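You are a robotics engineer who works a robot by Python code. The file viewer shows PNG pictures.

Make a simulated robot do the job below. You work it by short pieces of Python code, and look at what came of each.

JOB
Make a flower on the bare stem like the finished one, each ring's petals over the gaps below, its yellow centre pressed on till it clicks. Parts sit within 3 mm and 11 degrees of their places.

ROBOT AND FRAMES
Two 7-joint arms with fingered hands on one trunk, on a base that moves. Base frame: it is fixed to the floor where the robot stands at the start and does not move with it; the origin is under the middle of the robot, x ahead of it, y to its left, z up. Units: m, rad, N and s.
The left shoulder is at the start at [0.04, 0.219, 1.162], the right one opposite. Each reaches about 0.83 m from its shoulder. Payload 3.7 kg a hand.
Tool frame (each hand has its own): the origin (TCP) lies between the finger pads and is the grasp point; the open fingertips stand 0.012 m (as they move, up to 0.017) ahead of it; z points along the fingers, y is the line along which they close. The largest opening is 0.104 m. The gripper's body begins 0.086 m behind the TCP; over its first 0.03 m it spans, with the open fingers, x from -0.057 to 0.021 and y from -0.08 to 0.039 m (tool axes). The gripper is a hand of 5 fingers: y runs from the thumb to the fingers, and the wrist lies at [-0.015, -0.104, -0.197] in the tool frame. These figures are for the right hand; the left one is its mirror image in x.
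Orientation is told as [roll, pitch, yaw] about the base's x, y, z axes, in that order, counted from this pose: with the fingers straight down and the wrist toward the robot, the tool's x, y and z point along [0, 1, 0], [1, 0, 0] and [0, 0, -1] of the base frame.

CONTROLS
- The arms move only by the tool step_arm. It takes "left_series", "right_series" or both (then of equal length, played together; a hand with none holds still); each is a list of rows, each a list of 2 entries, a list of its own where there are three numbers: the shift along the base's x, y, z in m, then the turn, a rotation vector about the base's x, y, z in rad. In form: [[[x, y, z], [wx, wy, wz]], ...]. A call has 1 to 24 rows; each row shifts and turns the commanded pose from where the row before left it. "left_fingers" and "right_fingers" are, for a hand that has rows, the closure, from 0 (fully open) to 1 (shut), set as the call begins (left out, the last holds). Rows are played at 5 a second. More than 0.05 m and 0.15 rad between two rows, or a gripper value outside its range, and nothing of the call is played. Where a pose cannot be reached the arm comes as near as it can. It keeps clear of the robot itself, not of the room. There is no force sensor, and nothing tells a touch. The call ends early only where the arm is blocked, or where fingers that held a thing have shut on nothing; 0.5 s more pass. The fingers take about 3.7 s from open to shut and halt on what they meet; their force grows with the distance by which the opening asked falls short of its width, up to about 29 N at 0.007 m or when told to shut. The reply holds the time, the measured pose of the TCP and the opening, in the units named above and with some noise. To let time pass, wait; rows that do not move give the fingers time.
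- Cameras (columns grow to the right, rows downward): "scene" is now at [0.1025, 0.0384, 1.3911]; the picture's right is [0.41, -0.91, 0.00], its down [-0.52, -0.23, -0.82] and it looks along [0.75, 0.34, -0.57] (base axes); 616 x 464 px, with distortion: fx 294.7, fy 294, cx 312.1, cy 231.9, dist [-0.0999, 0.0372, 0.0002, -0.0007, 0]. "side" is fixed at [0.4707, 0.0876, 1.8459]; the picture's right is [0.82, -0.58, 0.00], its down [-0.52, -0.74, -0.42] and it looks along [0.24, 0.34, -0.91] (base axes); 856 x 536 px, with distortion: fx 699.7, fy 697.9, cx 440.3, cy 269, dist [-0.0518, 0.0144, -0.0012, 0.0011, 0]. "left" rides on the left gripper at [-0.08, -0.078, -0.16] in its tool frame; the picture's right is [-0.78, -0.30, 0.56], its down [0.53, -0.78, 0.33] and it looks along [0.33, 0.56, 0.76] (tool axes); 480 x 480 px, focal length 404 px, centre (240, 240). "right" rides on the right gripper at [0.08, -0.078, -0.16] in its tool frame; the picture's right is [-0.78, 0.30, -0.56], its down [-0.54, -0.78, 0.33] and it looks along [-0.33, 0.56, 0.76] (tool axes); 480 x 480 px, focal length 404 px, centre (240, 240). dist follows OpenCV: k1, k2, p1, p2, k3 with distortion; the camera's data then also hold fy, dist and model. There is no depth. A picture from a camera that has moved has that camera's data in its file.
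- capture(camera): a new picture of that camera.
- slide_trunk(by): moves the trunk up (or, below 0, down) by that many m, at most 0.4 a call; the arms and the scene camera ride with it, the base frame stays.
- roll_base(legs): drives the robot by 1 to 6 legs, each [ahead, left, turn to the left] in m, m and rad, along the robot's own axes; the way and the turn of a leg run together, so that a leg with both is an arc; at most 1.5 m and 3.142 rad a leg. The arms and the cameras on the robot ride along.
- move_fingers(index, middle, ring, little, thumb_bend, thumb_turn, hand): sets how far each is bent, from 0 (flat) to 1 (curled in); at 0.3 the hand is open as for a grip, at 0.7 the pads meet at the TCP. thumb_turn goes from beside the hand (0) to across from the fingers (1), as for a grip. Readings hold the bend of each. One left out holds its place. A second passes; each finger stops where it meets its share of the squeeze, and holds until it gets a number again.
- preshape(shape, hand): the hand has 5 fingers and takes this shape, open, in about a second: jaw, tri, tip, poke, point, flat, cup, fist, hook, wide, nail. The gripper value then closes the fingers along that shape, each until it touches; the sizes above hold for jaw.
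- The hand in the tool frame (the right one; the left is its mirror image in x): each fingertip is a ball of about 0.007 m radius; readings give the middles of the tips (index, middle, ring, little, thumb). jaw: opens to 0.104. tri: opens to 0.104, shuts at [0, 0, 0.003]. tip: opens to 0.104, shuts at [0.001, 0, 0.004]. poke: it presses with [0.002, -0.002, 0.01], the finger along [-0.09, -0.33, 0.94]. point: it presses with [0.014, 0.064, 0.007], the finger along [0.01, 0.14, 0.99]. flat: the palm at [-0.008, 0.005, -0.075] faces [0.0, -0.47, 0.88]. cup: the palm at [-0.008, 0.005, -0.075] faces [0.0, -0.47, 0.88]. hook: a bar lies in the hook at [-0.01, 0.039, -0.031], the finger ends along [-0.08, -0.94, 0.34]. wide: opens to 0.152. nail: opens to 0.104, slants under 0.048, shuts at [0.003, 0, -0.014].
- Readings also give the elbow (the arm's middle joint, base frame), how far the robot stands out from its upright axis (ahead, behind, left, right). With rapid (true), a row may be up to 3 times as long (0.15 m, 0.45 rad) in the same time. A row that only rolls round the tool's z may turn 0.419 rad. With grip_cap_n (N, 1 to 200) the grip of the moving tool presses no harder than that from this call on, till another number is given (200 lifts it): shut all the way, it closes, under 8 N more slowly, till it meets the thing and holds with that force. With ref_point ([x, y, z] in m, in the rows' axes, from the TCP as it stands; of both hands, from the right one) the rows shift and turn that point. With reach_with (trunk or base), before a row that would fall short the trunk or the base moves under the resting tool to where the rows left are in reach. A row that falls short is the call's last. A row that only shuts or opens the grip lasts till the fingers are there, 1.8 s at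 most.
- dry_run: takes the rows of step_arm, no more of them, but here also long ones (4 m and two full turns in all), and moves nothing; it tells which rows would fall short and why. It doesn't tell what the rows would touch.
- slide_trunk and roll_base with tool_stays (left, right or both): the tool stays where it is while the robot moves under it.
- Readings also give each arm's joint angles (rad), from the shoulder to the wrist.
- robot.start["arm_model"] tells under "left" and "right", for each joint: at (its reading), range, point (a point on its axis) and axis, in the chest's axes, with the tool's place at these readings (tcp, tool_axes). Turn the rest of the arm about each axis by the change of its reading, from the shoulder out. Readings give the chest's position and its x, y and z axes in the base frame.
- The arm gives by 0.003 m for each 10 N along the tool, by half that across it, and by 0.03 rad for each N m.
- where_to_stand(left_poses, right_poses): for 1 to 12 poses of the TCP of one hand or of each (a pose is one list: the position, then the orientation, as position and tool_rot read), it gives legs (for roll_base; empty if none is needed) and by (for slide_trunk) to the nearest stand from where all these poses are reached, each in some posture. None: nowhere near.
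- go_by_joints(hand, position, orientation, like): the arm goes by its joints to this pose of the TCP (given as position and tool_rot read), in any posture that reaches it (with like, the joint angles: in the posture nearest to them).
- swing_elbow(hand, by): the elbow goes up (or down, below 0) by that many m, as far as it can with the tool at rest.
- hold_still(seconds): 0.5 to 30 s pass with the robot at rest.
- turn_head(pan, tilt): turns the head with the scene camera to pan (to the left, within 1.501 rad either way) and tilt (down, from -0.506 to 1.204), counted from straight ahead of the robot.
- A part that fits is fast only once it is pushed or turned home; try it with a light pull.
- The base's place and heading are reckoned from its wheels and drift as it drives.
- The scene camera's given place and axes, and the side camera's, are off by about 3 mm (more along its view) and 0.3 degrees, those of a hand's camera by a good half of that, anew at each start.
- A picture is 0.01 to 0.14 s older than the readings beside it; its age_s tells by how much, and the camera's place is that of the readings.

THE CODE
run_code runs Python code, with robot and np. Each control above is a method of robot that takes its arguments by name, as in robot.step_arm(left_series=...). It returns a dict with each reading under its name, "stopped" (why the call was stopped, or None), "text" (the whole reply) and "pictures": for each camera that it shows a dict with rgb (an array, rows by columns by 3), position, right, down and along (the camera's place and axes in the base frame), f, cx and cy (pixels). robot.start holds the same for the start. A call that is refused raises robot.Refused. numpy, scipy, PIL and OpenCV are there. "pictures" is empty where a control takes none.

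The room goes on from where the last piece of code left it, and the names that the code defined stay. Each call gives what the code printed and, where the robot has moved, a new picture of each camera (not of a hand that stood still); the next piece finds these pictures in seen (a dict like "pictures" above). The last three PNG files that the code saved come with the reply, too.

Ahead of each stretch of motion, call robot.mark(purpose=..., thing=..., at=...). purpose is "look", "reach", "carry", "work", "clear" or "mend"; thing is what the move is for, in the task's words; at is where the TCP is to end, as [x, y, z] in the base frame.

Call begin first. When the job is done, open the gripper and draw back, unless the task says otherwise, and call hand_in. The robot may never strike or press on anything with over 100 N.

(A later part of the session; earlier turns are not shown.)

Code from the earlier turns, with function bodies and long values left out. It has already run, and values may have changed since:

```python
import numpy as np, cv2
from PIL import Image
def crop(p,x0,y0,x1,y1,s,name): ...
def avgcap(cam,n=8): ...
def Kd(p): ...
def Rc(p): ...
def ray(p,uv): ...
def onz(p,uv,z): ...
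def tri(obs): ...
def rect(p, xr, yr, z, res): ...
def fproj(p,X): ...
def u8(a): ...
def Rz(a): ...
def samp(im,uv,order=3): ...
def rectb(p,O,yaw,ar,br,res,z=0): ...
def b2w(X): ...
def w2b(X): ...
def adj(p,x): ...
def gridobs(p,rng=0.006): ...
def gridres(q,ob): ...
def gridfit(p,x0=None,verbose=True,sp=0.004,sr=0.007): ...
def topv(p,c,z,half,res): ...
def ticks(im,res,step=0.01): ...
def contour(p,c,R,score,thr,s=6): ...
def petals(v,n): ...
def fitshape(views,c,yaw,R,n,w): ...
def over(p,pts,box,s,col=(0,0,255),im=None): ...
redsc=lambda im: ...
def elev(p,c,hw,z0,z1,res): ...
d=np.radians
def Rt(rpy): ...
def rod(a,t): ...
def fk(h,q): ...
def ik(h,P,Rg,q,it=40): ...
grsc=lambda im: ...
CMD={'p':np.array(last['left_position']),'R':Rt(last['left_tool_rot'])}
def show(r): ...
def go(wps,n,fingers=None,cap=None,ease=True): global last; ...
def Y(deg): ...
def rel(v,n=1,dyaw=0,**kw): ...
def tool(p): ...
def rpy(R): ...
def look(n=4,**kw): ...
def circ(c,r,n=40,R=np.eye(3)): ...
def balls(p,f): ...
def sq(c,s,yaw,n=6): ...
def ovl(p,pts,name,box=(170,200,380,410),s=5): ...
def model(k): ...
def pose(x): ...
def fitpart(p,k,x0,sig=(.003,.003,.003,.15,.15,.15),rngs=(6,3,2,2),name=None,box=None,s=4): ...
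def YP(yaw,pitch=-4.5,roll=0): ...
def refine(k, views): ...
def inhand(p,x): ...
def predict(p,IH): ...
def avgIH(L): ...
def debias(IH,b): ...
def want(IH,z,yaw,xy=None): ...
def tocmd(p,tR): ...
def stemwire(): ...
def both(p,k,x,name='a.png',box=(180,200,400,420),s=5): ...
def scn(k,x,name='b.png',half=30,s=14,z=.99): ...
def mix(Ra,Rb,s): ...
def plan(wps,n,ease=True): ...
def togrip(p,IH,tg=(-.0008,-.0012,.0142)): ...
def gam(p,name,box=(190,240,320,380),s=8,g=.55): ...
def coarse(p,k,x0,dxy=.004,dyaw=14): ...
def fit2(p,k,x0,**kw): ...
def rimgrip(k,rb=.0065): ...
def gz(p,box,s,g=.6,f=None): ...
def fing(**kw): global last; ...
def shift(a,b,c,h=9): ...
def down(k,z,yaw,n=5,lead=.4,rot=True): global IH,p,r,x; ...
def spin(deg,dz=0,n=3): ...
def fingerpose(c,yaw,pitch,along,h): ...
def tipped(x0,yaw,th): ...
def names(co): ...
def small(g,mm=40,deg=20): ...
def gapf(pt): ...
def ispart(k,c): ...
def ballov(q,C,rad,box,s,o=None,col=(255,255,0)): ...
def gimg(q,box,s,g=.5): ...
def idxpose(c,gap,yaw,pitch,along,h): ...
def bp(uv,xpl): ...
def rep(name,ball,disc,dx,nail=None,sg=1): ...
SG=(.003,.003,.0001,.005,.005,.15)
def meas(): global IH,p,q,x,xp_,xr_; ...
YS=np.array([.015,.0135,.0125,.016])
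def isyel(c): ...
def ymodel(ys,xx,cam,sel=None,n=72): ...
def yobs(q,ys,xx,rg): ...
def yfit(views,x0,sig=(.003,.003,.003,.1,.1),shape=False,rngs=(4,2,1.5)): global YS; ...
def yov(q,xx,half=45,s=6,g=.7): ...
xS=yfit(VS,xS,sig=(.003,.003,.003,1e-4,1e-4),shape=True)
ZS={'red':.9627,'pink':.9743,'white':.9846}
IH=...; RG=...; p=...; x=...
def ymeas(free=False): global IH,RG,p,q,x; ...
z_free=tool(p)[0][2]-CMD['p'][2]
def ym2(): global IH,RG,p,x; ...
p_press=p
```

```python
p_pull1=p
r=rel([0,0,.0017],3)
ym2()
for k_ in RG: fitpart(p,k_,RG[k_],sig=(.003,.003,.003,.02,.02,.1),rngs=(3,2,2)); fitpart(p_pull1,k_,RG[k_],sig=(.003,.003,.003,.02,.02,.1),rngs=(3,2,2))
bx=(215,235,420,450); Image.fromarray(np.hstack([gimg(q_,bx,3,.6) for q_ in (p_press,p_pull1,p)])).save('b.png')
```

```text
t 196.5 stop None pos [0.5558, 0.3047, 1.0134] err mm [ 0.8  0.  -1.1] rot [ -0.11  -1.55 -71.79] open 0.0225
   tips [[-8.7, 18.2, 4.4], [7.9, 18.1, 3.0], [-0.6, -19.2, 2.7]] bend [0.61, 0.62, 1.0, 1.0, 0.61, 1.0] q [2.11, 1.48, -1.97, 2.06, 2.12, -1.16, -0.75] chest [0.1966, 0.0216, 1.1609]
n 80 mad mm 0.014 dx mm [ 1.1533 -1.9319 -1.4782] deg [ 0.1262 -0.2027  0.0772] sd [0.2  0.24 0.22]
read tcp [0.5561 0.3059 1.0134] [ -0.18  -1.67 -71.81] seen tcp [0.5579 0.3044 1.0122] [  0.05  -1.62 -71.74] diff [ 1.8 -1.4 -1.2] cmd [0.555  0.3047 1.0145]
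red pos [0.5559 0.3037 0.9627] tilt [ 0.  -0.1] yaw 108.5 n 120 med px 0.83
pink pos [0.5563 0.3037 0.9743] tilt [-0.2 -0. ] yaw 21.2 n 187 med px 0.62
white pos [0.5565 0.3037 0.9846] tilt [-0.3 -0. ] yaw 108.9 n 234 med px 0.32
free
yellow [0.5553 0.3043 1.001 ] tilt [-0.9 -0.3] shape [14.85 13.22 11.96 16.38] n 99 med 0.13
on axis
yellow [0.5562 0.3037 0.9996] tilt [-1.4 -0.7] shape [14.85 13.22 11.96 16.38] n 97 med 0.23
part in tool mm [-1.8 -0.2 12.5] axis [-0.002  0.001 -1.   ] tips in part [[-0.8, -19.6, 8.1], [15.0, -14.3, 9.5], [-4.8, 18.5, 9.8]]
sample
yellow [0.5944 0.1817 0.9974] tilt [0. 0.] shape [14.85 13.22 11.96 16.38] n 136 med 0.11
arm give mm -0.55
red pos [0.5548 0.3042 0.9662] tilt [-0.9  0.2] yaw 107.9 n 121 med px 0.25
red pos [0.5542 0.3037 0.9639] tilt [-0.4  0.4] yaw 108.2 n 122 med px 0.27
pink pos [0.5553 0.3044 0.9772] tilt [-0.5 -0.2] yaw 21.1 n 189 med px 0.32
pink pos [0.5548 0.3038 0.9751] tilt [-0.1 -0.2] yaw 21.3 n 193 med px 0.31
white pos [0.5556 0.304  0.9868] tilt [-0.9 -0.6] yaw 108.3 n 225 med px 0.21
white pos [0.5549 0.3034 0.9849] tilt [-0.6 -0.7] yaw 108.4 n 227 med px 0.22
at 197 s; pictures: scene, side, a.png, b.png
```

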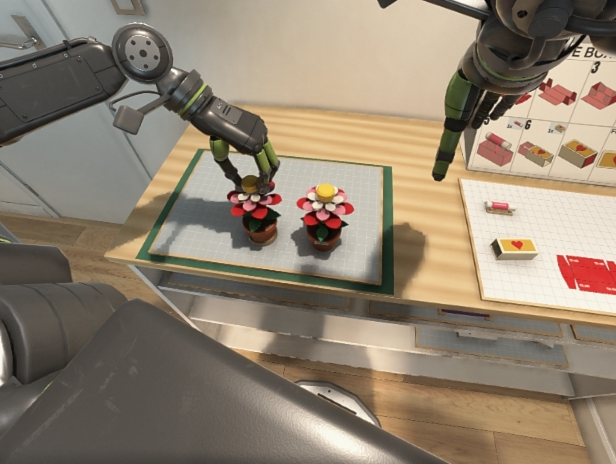

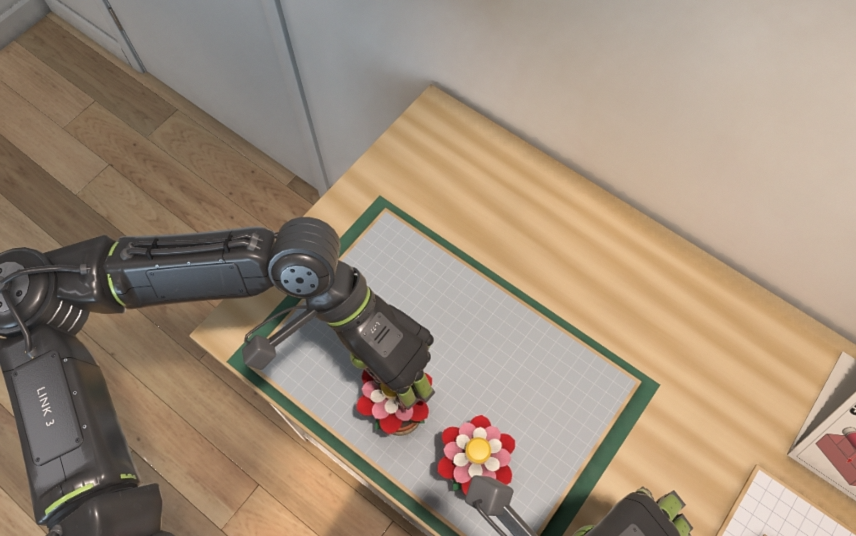

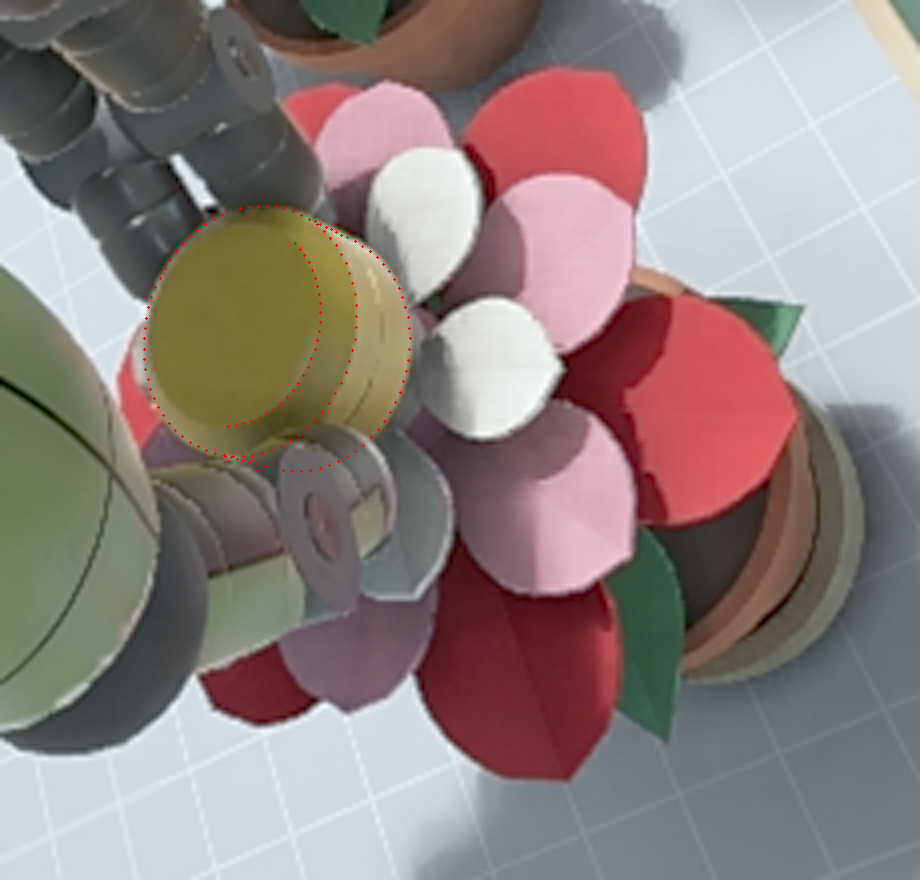

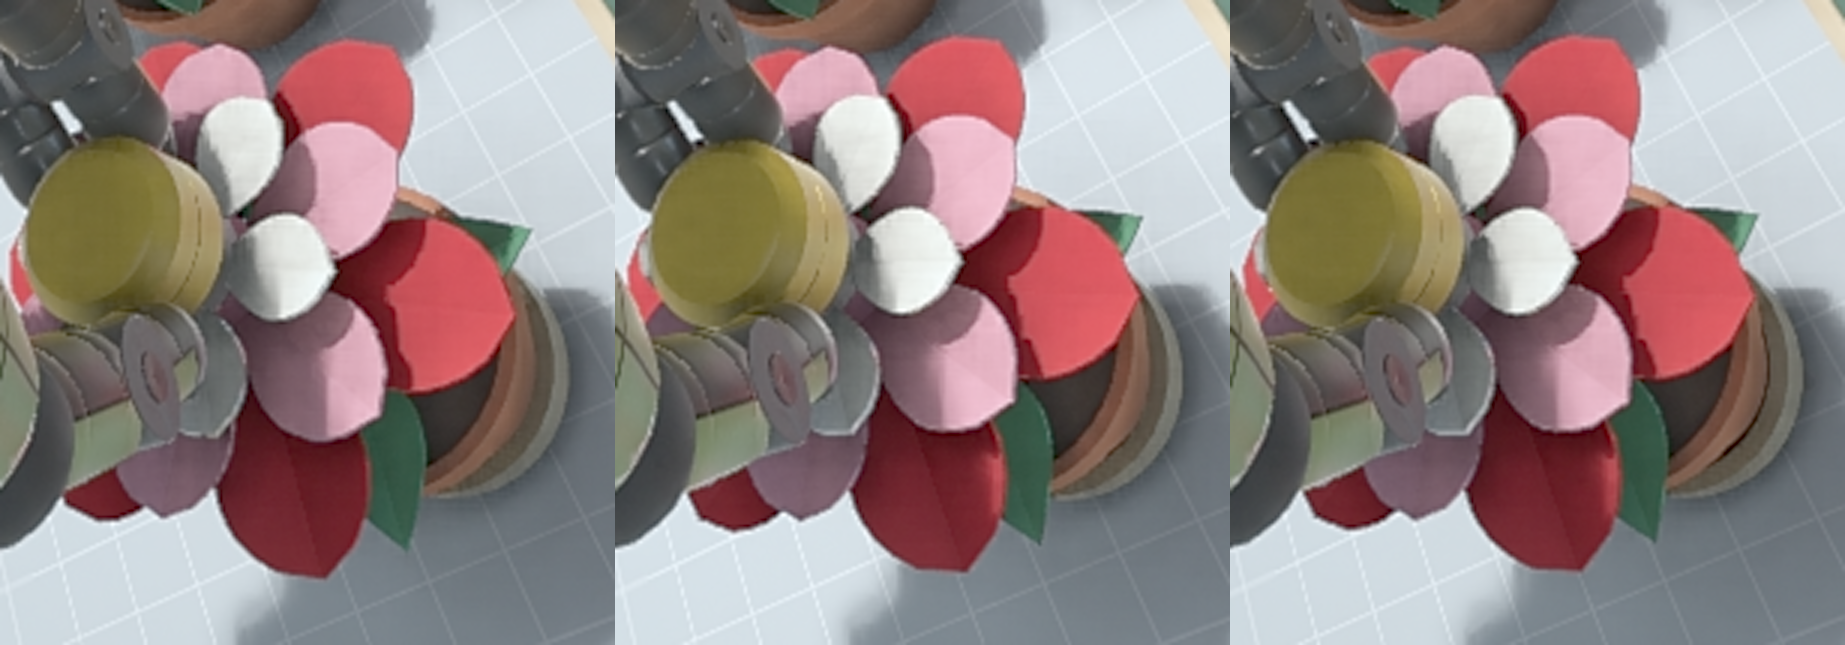

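```python
robot.mark(purpose="clear",thing="yellow centre",at=[.56,.36,1.14])
r=rel([0.0002,0.0002,-.0034],4)
p=look(); xf=yfit([p],np.r_[.5555,.3043,.9986,0,0,0],sig=(.003,.003,.003,.05,.05)); print('arm give mm',round((tool(p)[0][2]-CMD['p'][2]-z_free)*1000,2))
if xf[2]<.9993:
    r=rel([0,0,0],1,fingers=0.56,cap=200)
    ym2()
```

```text
t 197.5 stop None pos [0.5561, 0.3053, 1.0117] err mm [0.9 0.4 0.6] rot [ -0.11  -1.66 -71.79] open 0.0226
   tips [[-8.7, 18.2, 4.4], [7.9, 18.1, 3.0], [-0.6, -19.8, 3.2]] bend [0.62, 0.62, 1.0, 1.0, 0.61, 1.0] q [2.1, 1.48, -1.97, 2.06, 2.12, -1.15, -0.76] chest [0.1966, 0.0215, 1.1609]
n 83 mad mm 0.017 dx mm [ 3.7126 -2.6245 -1.3581] deg [ 0.1131 -0.1596  0.1416] sd [0.2  0.23 0.21]
read tcp [0.5537 0.3064 1.0108] [ -0.11  -1.68 -71.89] seen tcp [0.558  0.3043 1.0096] [  0.08  -1.62 -71.75] diff [ 4.3 -2.1 -1.2] cmd [0.5552 0.3049 1.0111]
yellow [0.5555 0.3045 0.999 ] tilt [-0.5 -0.2] shape [14.85 13.22 11.96 16.38] n 101 med 0.16
arm give mm 0.32
t 199.0 stop None pos [0.5561, 0.3055, 1.0117] err mm [0.9 0.6 0.6] rot [ -0.11  -1.55 -71.79] open 0.0453
   tips [[-9.5, 29.3, 4.0], [7.8, 30.9, 4.2], [-0.3, -30.1, 3.0]] bend [0.52, 0.52, 0.97, 0.97, 0.53, 1.0] q [2.1, 1.48, -1.97, 2.06, 2.12, -1.15, -0.76] chest [0.1964, 0.0214, 1.1609]
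n 81 mad mm 0.015 dx mm [ 3.2504 -1.1783 -2.3887] deg [ 0.0539 -0.0717  0.2105] sd [0.2  0.23 0.21]
read tcp [0.5543 0.305  1.0127] [ -0.03  -1.63 -71.95] seen tcp [0.558  0.3043 1.0103] [  0.06  -1.61 -71.75] diff [ 3.6 -0.7 -2.3] cmd [0.5552 0.3049 1.0111]
red pos [0.5552 0.3035 0.9627] tilt [-0.1 -0.1] yaw 107.2 n 110 med px 0.43
pink pos [0.5555 0.3036 0.9743] tilt [-0.  0.] yaw 20.1 n 168 med px 0.32
white pos [0.5554 0.3034 0.9846] tilt [-0.  -0.1] yaw 107.5 n 260 med px 0.23
free
yellow [0.5551 0.3037 0.9992] tilt [-0.2 -0.2] shape [14.85 13.22 11.96 16.38] n 105 med 0.15
on axis
yellow [0.5554 0.3035 0.9987] tilt [-0.5 -0.2] shape [14.85 13.22 11.96 16.38] n 108 med 0.18
part in tool mm [-2.7 -0.4 11.6] axis [ 0.001  0.019 -1.   ] tips in part [[2.8, -30.1, 8.2], [19.7, -26.2, 8.0], [-7.1, 29.2, 8.1]]
sample
yellow [0.5944 0.1817 0.9975] tilt [-0.  0.] shape [14.85 13.22 11.96 16.38] n 136 med 0.1
arm give mm 1.04
at 199 s; pictures: scene, left, side, a.png
```

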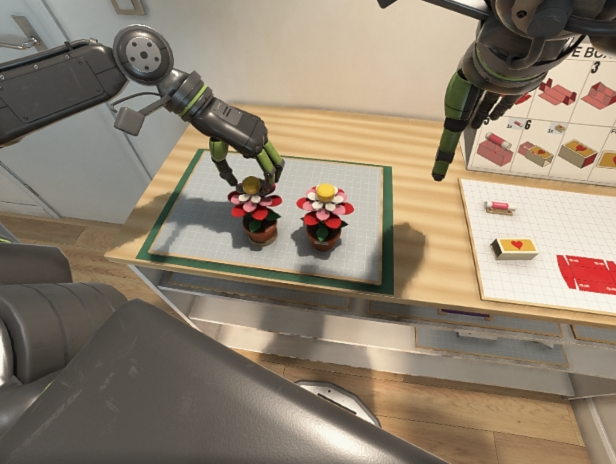

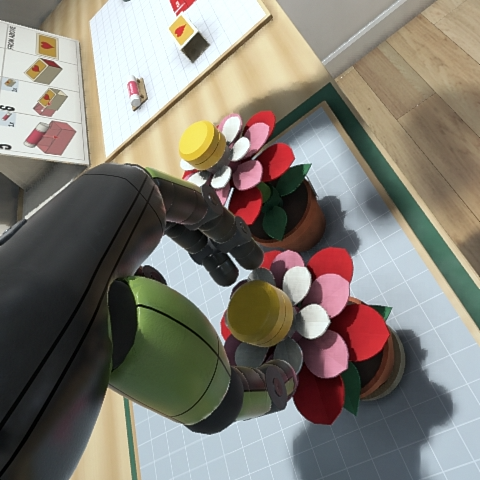

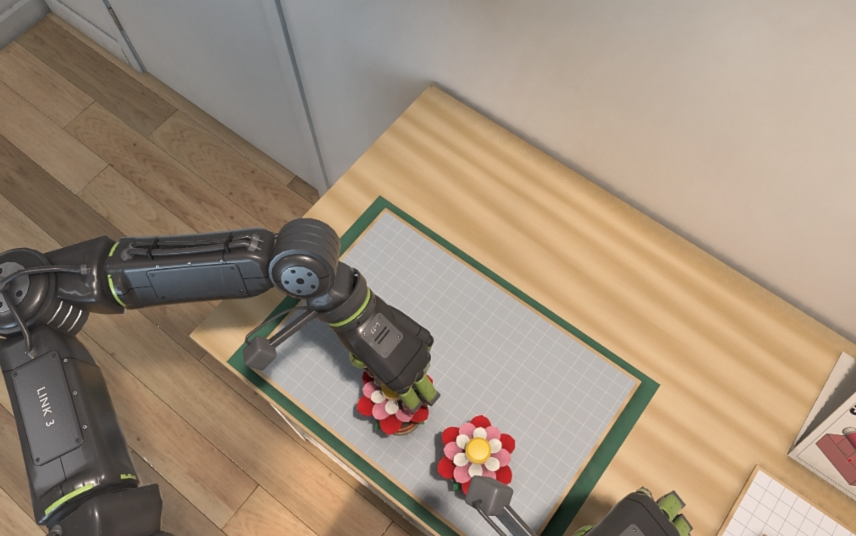

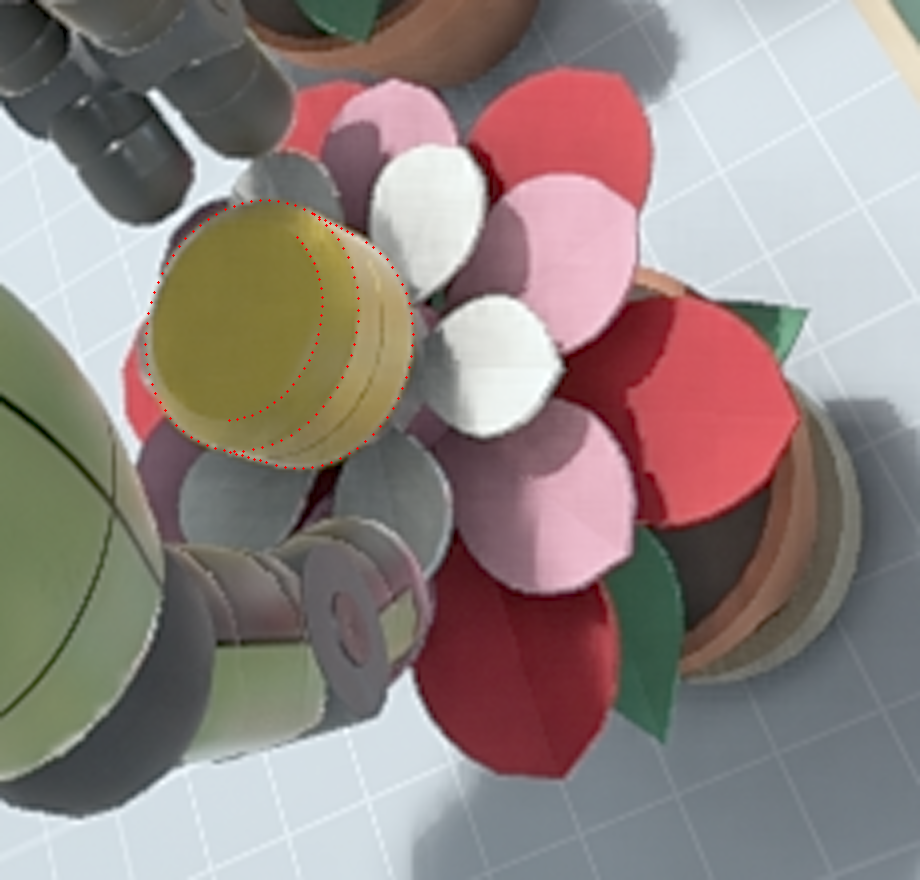

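```python
Ra=CMD['R']; Pa=CMD['p']
wps=[(Pa+[0,0,.025],Ra),(Pa+[.002,.006,.055],Ra),(np.array([.60,.42,1.15]),Ra)]
t_=robot.dry_run(left_series=plan(wps,11)[0])['text']; print(t_)
if t_.startswith('every row'):
    robot.mark(purpose="clear",thing="finished flower",at=[.60,.42,1.15])
    r=go(wps,11,fingers=0.0)
    p=look()
    qs=avgcap('side',8); qc=avgcap('scene',8)
    Image.fromarray(np.hstack([gimg(qs,(340,340,540,510),4,.9),gimg(qc,(215,160,375,262),680/102,.8)[:680]])).save('a.png')
    Image.fromarray(gimg(p,(120,100,480,420),3,.7)).save('b.png')
    for nm,c in (('new',np.array([.5553,.3036])),('sample',xS[:2])):
        print(nm); yy=yfit([p],np.r_[c,.998,0,0,0],sig=(.0003,.0003,.003,.03,.03))
        for k_,yw in (('red',107),('pink',19),('white',107)): fitpart(p,k_,np.r_[yy[:2],ZS[k_],0,0,d(yw)],sig=(.0002,.0002,.003,.01,.01,.1),rngs=(3,2,2))
```

```text
every row is in reach
left fingertips at the last pose, as now bent (base frame): [[0.601, 0.389, 1.147], [0.617, 0.394, 1.147], [0.621, 0.436, 1.208], [0.631, 0.441, 1.214], [0.59, 0.45, 1.146]]
t 201.6 stop None pos [0.6001, 0.4197, 1.1503] err mm [ 0.1 -0.3  0.3] rot [ -0.11  -1.66 -71.79] open 0.1038
   tips [[-9.5, 59.4, 3.8], [8.7, 58.5, 3.6], [0.8, -60.1, 2.2]] bend [0.3, 0.3, 0.95, 0.96, 0.3, 0.97] q [2.35, 1.31, -1.93, 1.44, 2.31, -1.64, -0.98] chest [0.1968, 0.0218, 1.161]
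n 329 mad mm 0.033 dx mm [ 2.368  -2.0876 -1.7599] deg [ 0.0043 -0.1159  0.1802] sd [0.26 0.23 0.23]
read tcp [0.5987 0.4209 1.1494] [ -0.1   -1.66 -71.99] seen tcp [0.6016 0.4191 1.1478] [  0.01  -1.69 -71.82] diff [ 2.9 -1.8 -1.6] cmd [0.6  0.42 1.15]
new
yellow [0.5556 0.3037 0.9986] tilt [-0.9  0.6] shape [14.85 13.22 11.96 16.38] n 102 med 0.11
red pos [0.5556 0.3038 0.9627] tilt [-0.5 -0.2] yaw 107.2 n 152 med px 0.15
pink pos [0.5558 0.3039 0.9747] tilt [-0.5 -0.1] yaw 19.7 n 244 med px 0.27
white pos [0.5558 0.3038 0.9851] tilt [-0.2  0.1] yaw 106.9 n 330 med px 0.15
sample
yellow [0.5944 0.1817 0.9977] tilt [-0.8 -0.2] shape [14.85 13.22 11.96 16.38] n 132 med 0.11
red pos [0.5944 0.1817 0.9626] tilt [-0.4 -0. ] yaw 106.6 n 203 med px 0.24
pink pos [0.5945 0.1817 0.9744] tilt [-0.6 -0.1] yaw 16.8 n 213 med px 0.32
white pos [0.5944 0.1817 0.9845] tilt [-0.5 -0.1] yaw 106.7 n 301 med px 0.24
at 202 s; pictures: scene, left, side, a.png, b.png
```

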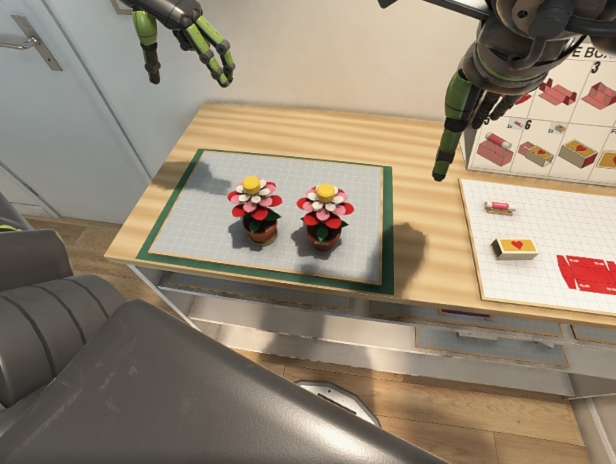

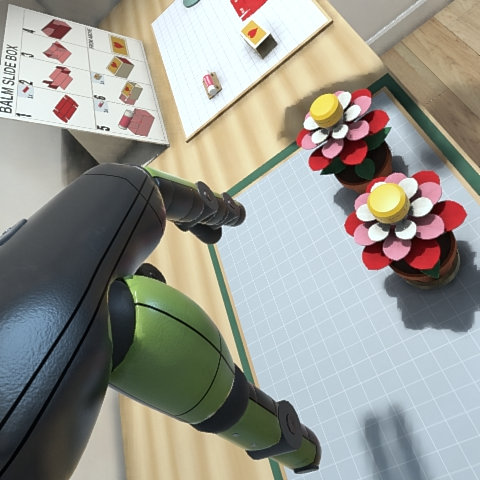

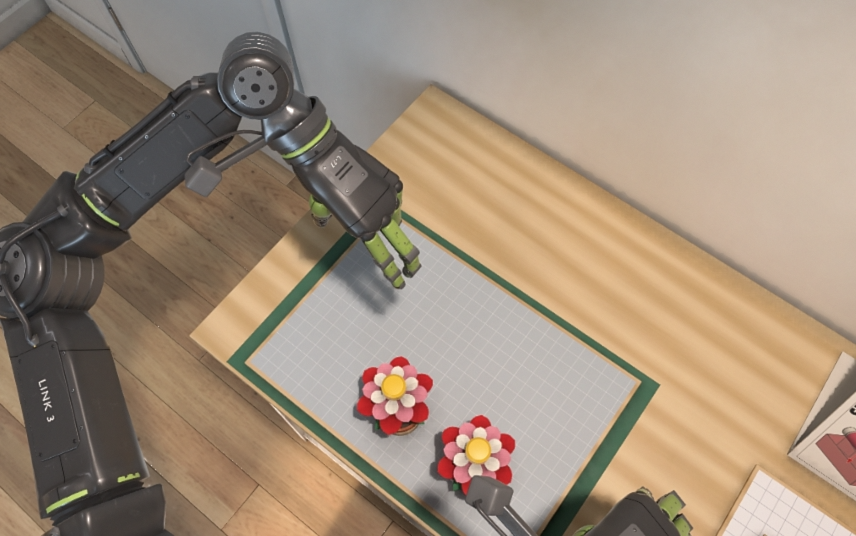

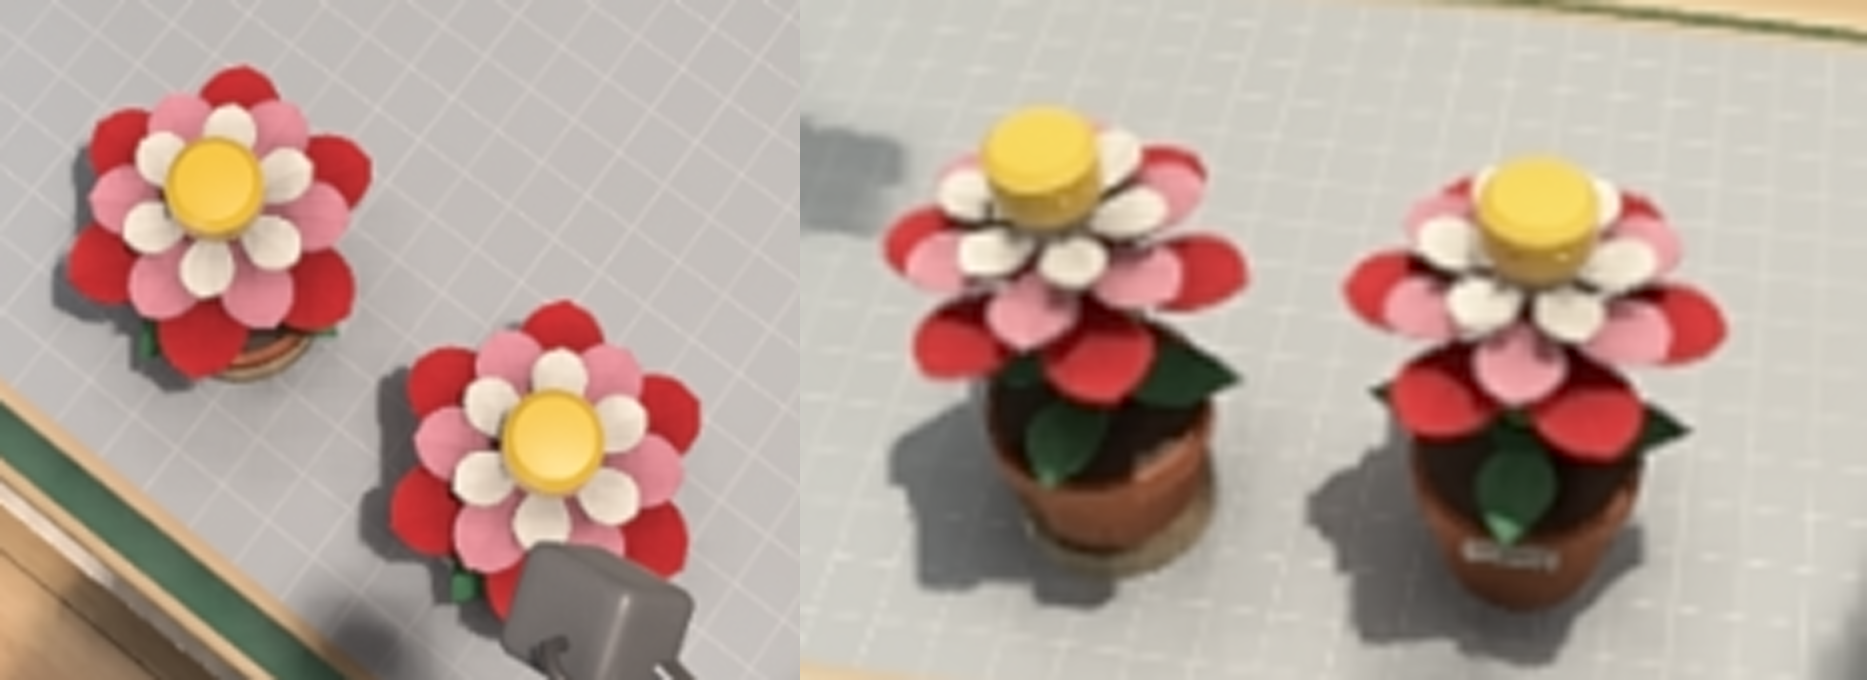

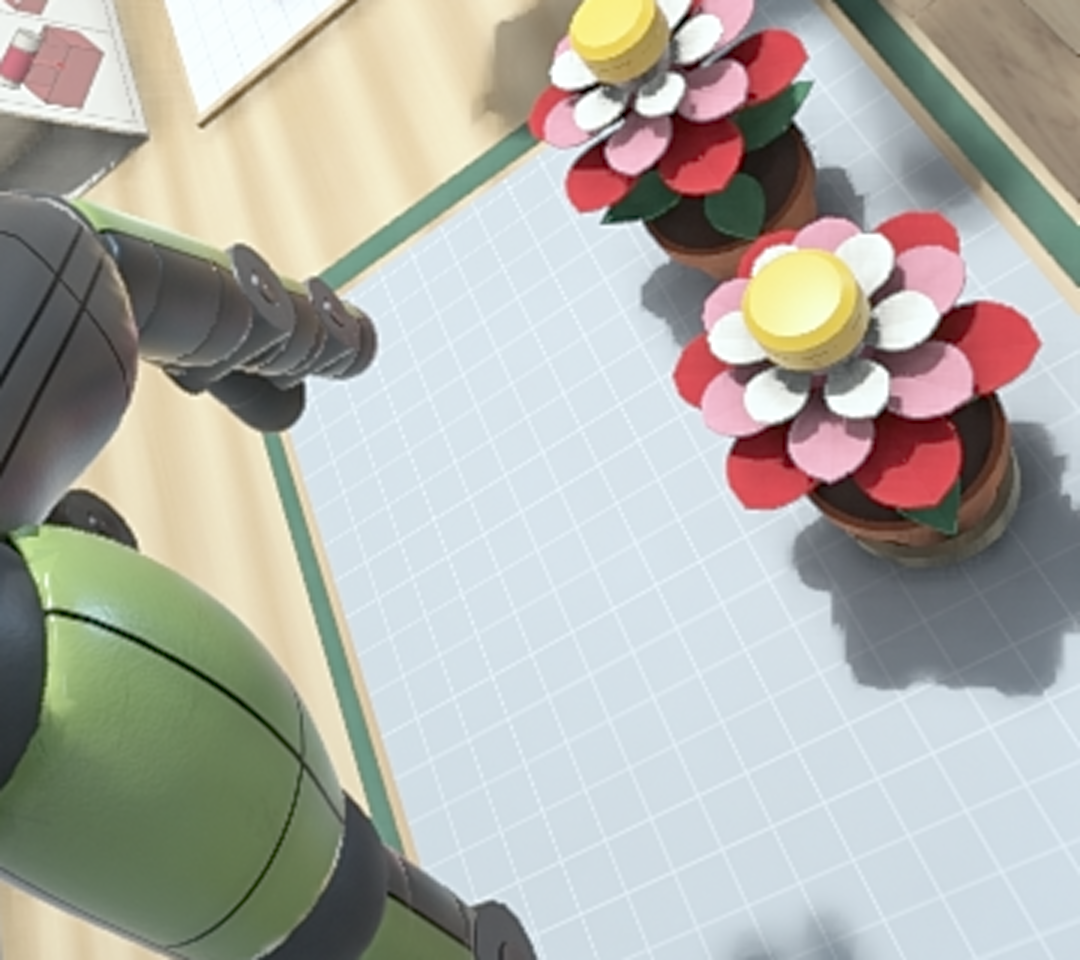

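Request:
hand_in()

```text
Handed in.
```

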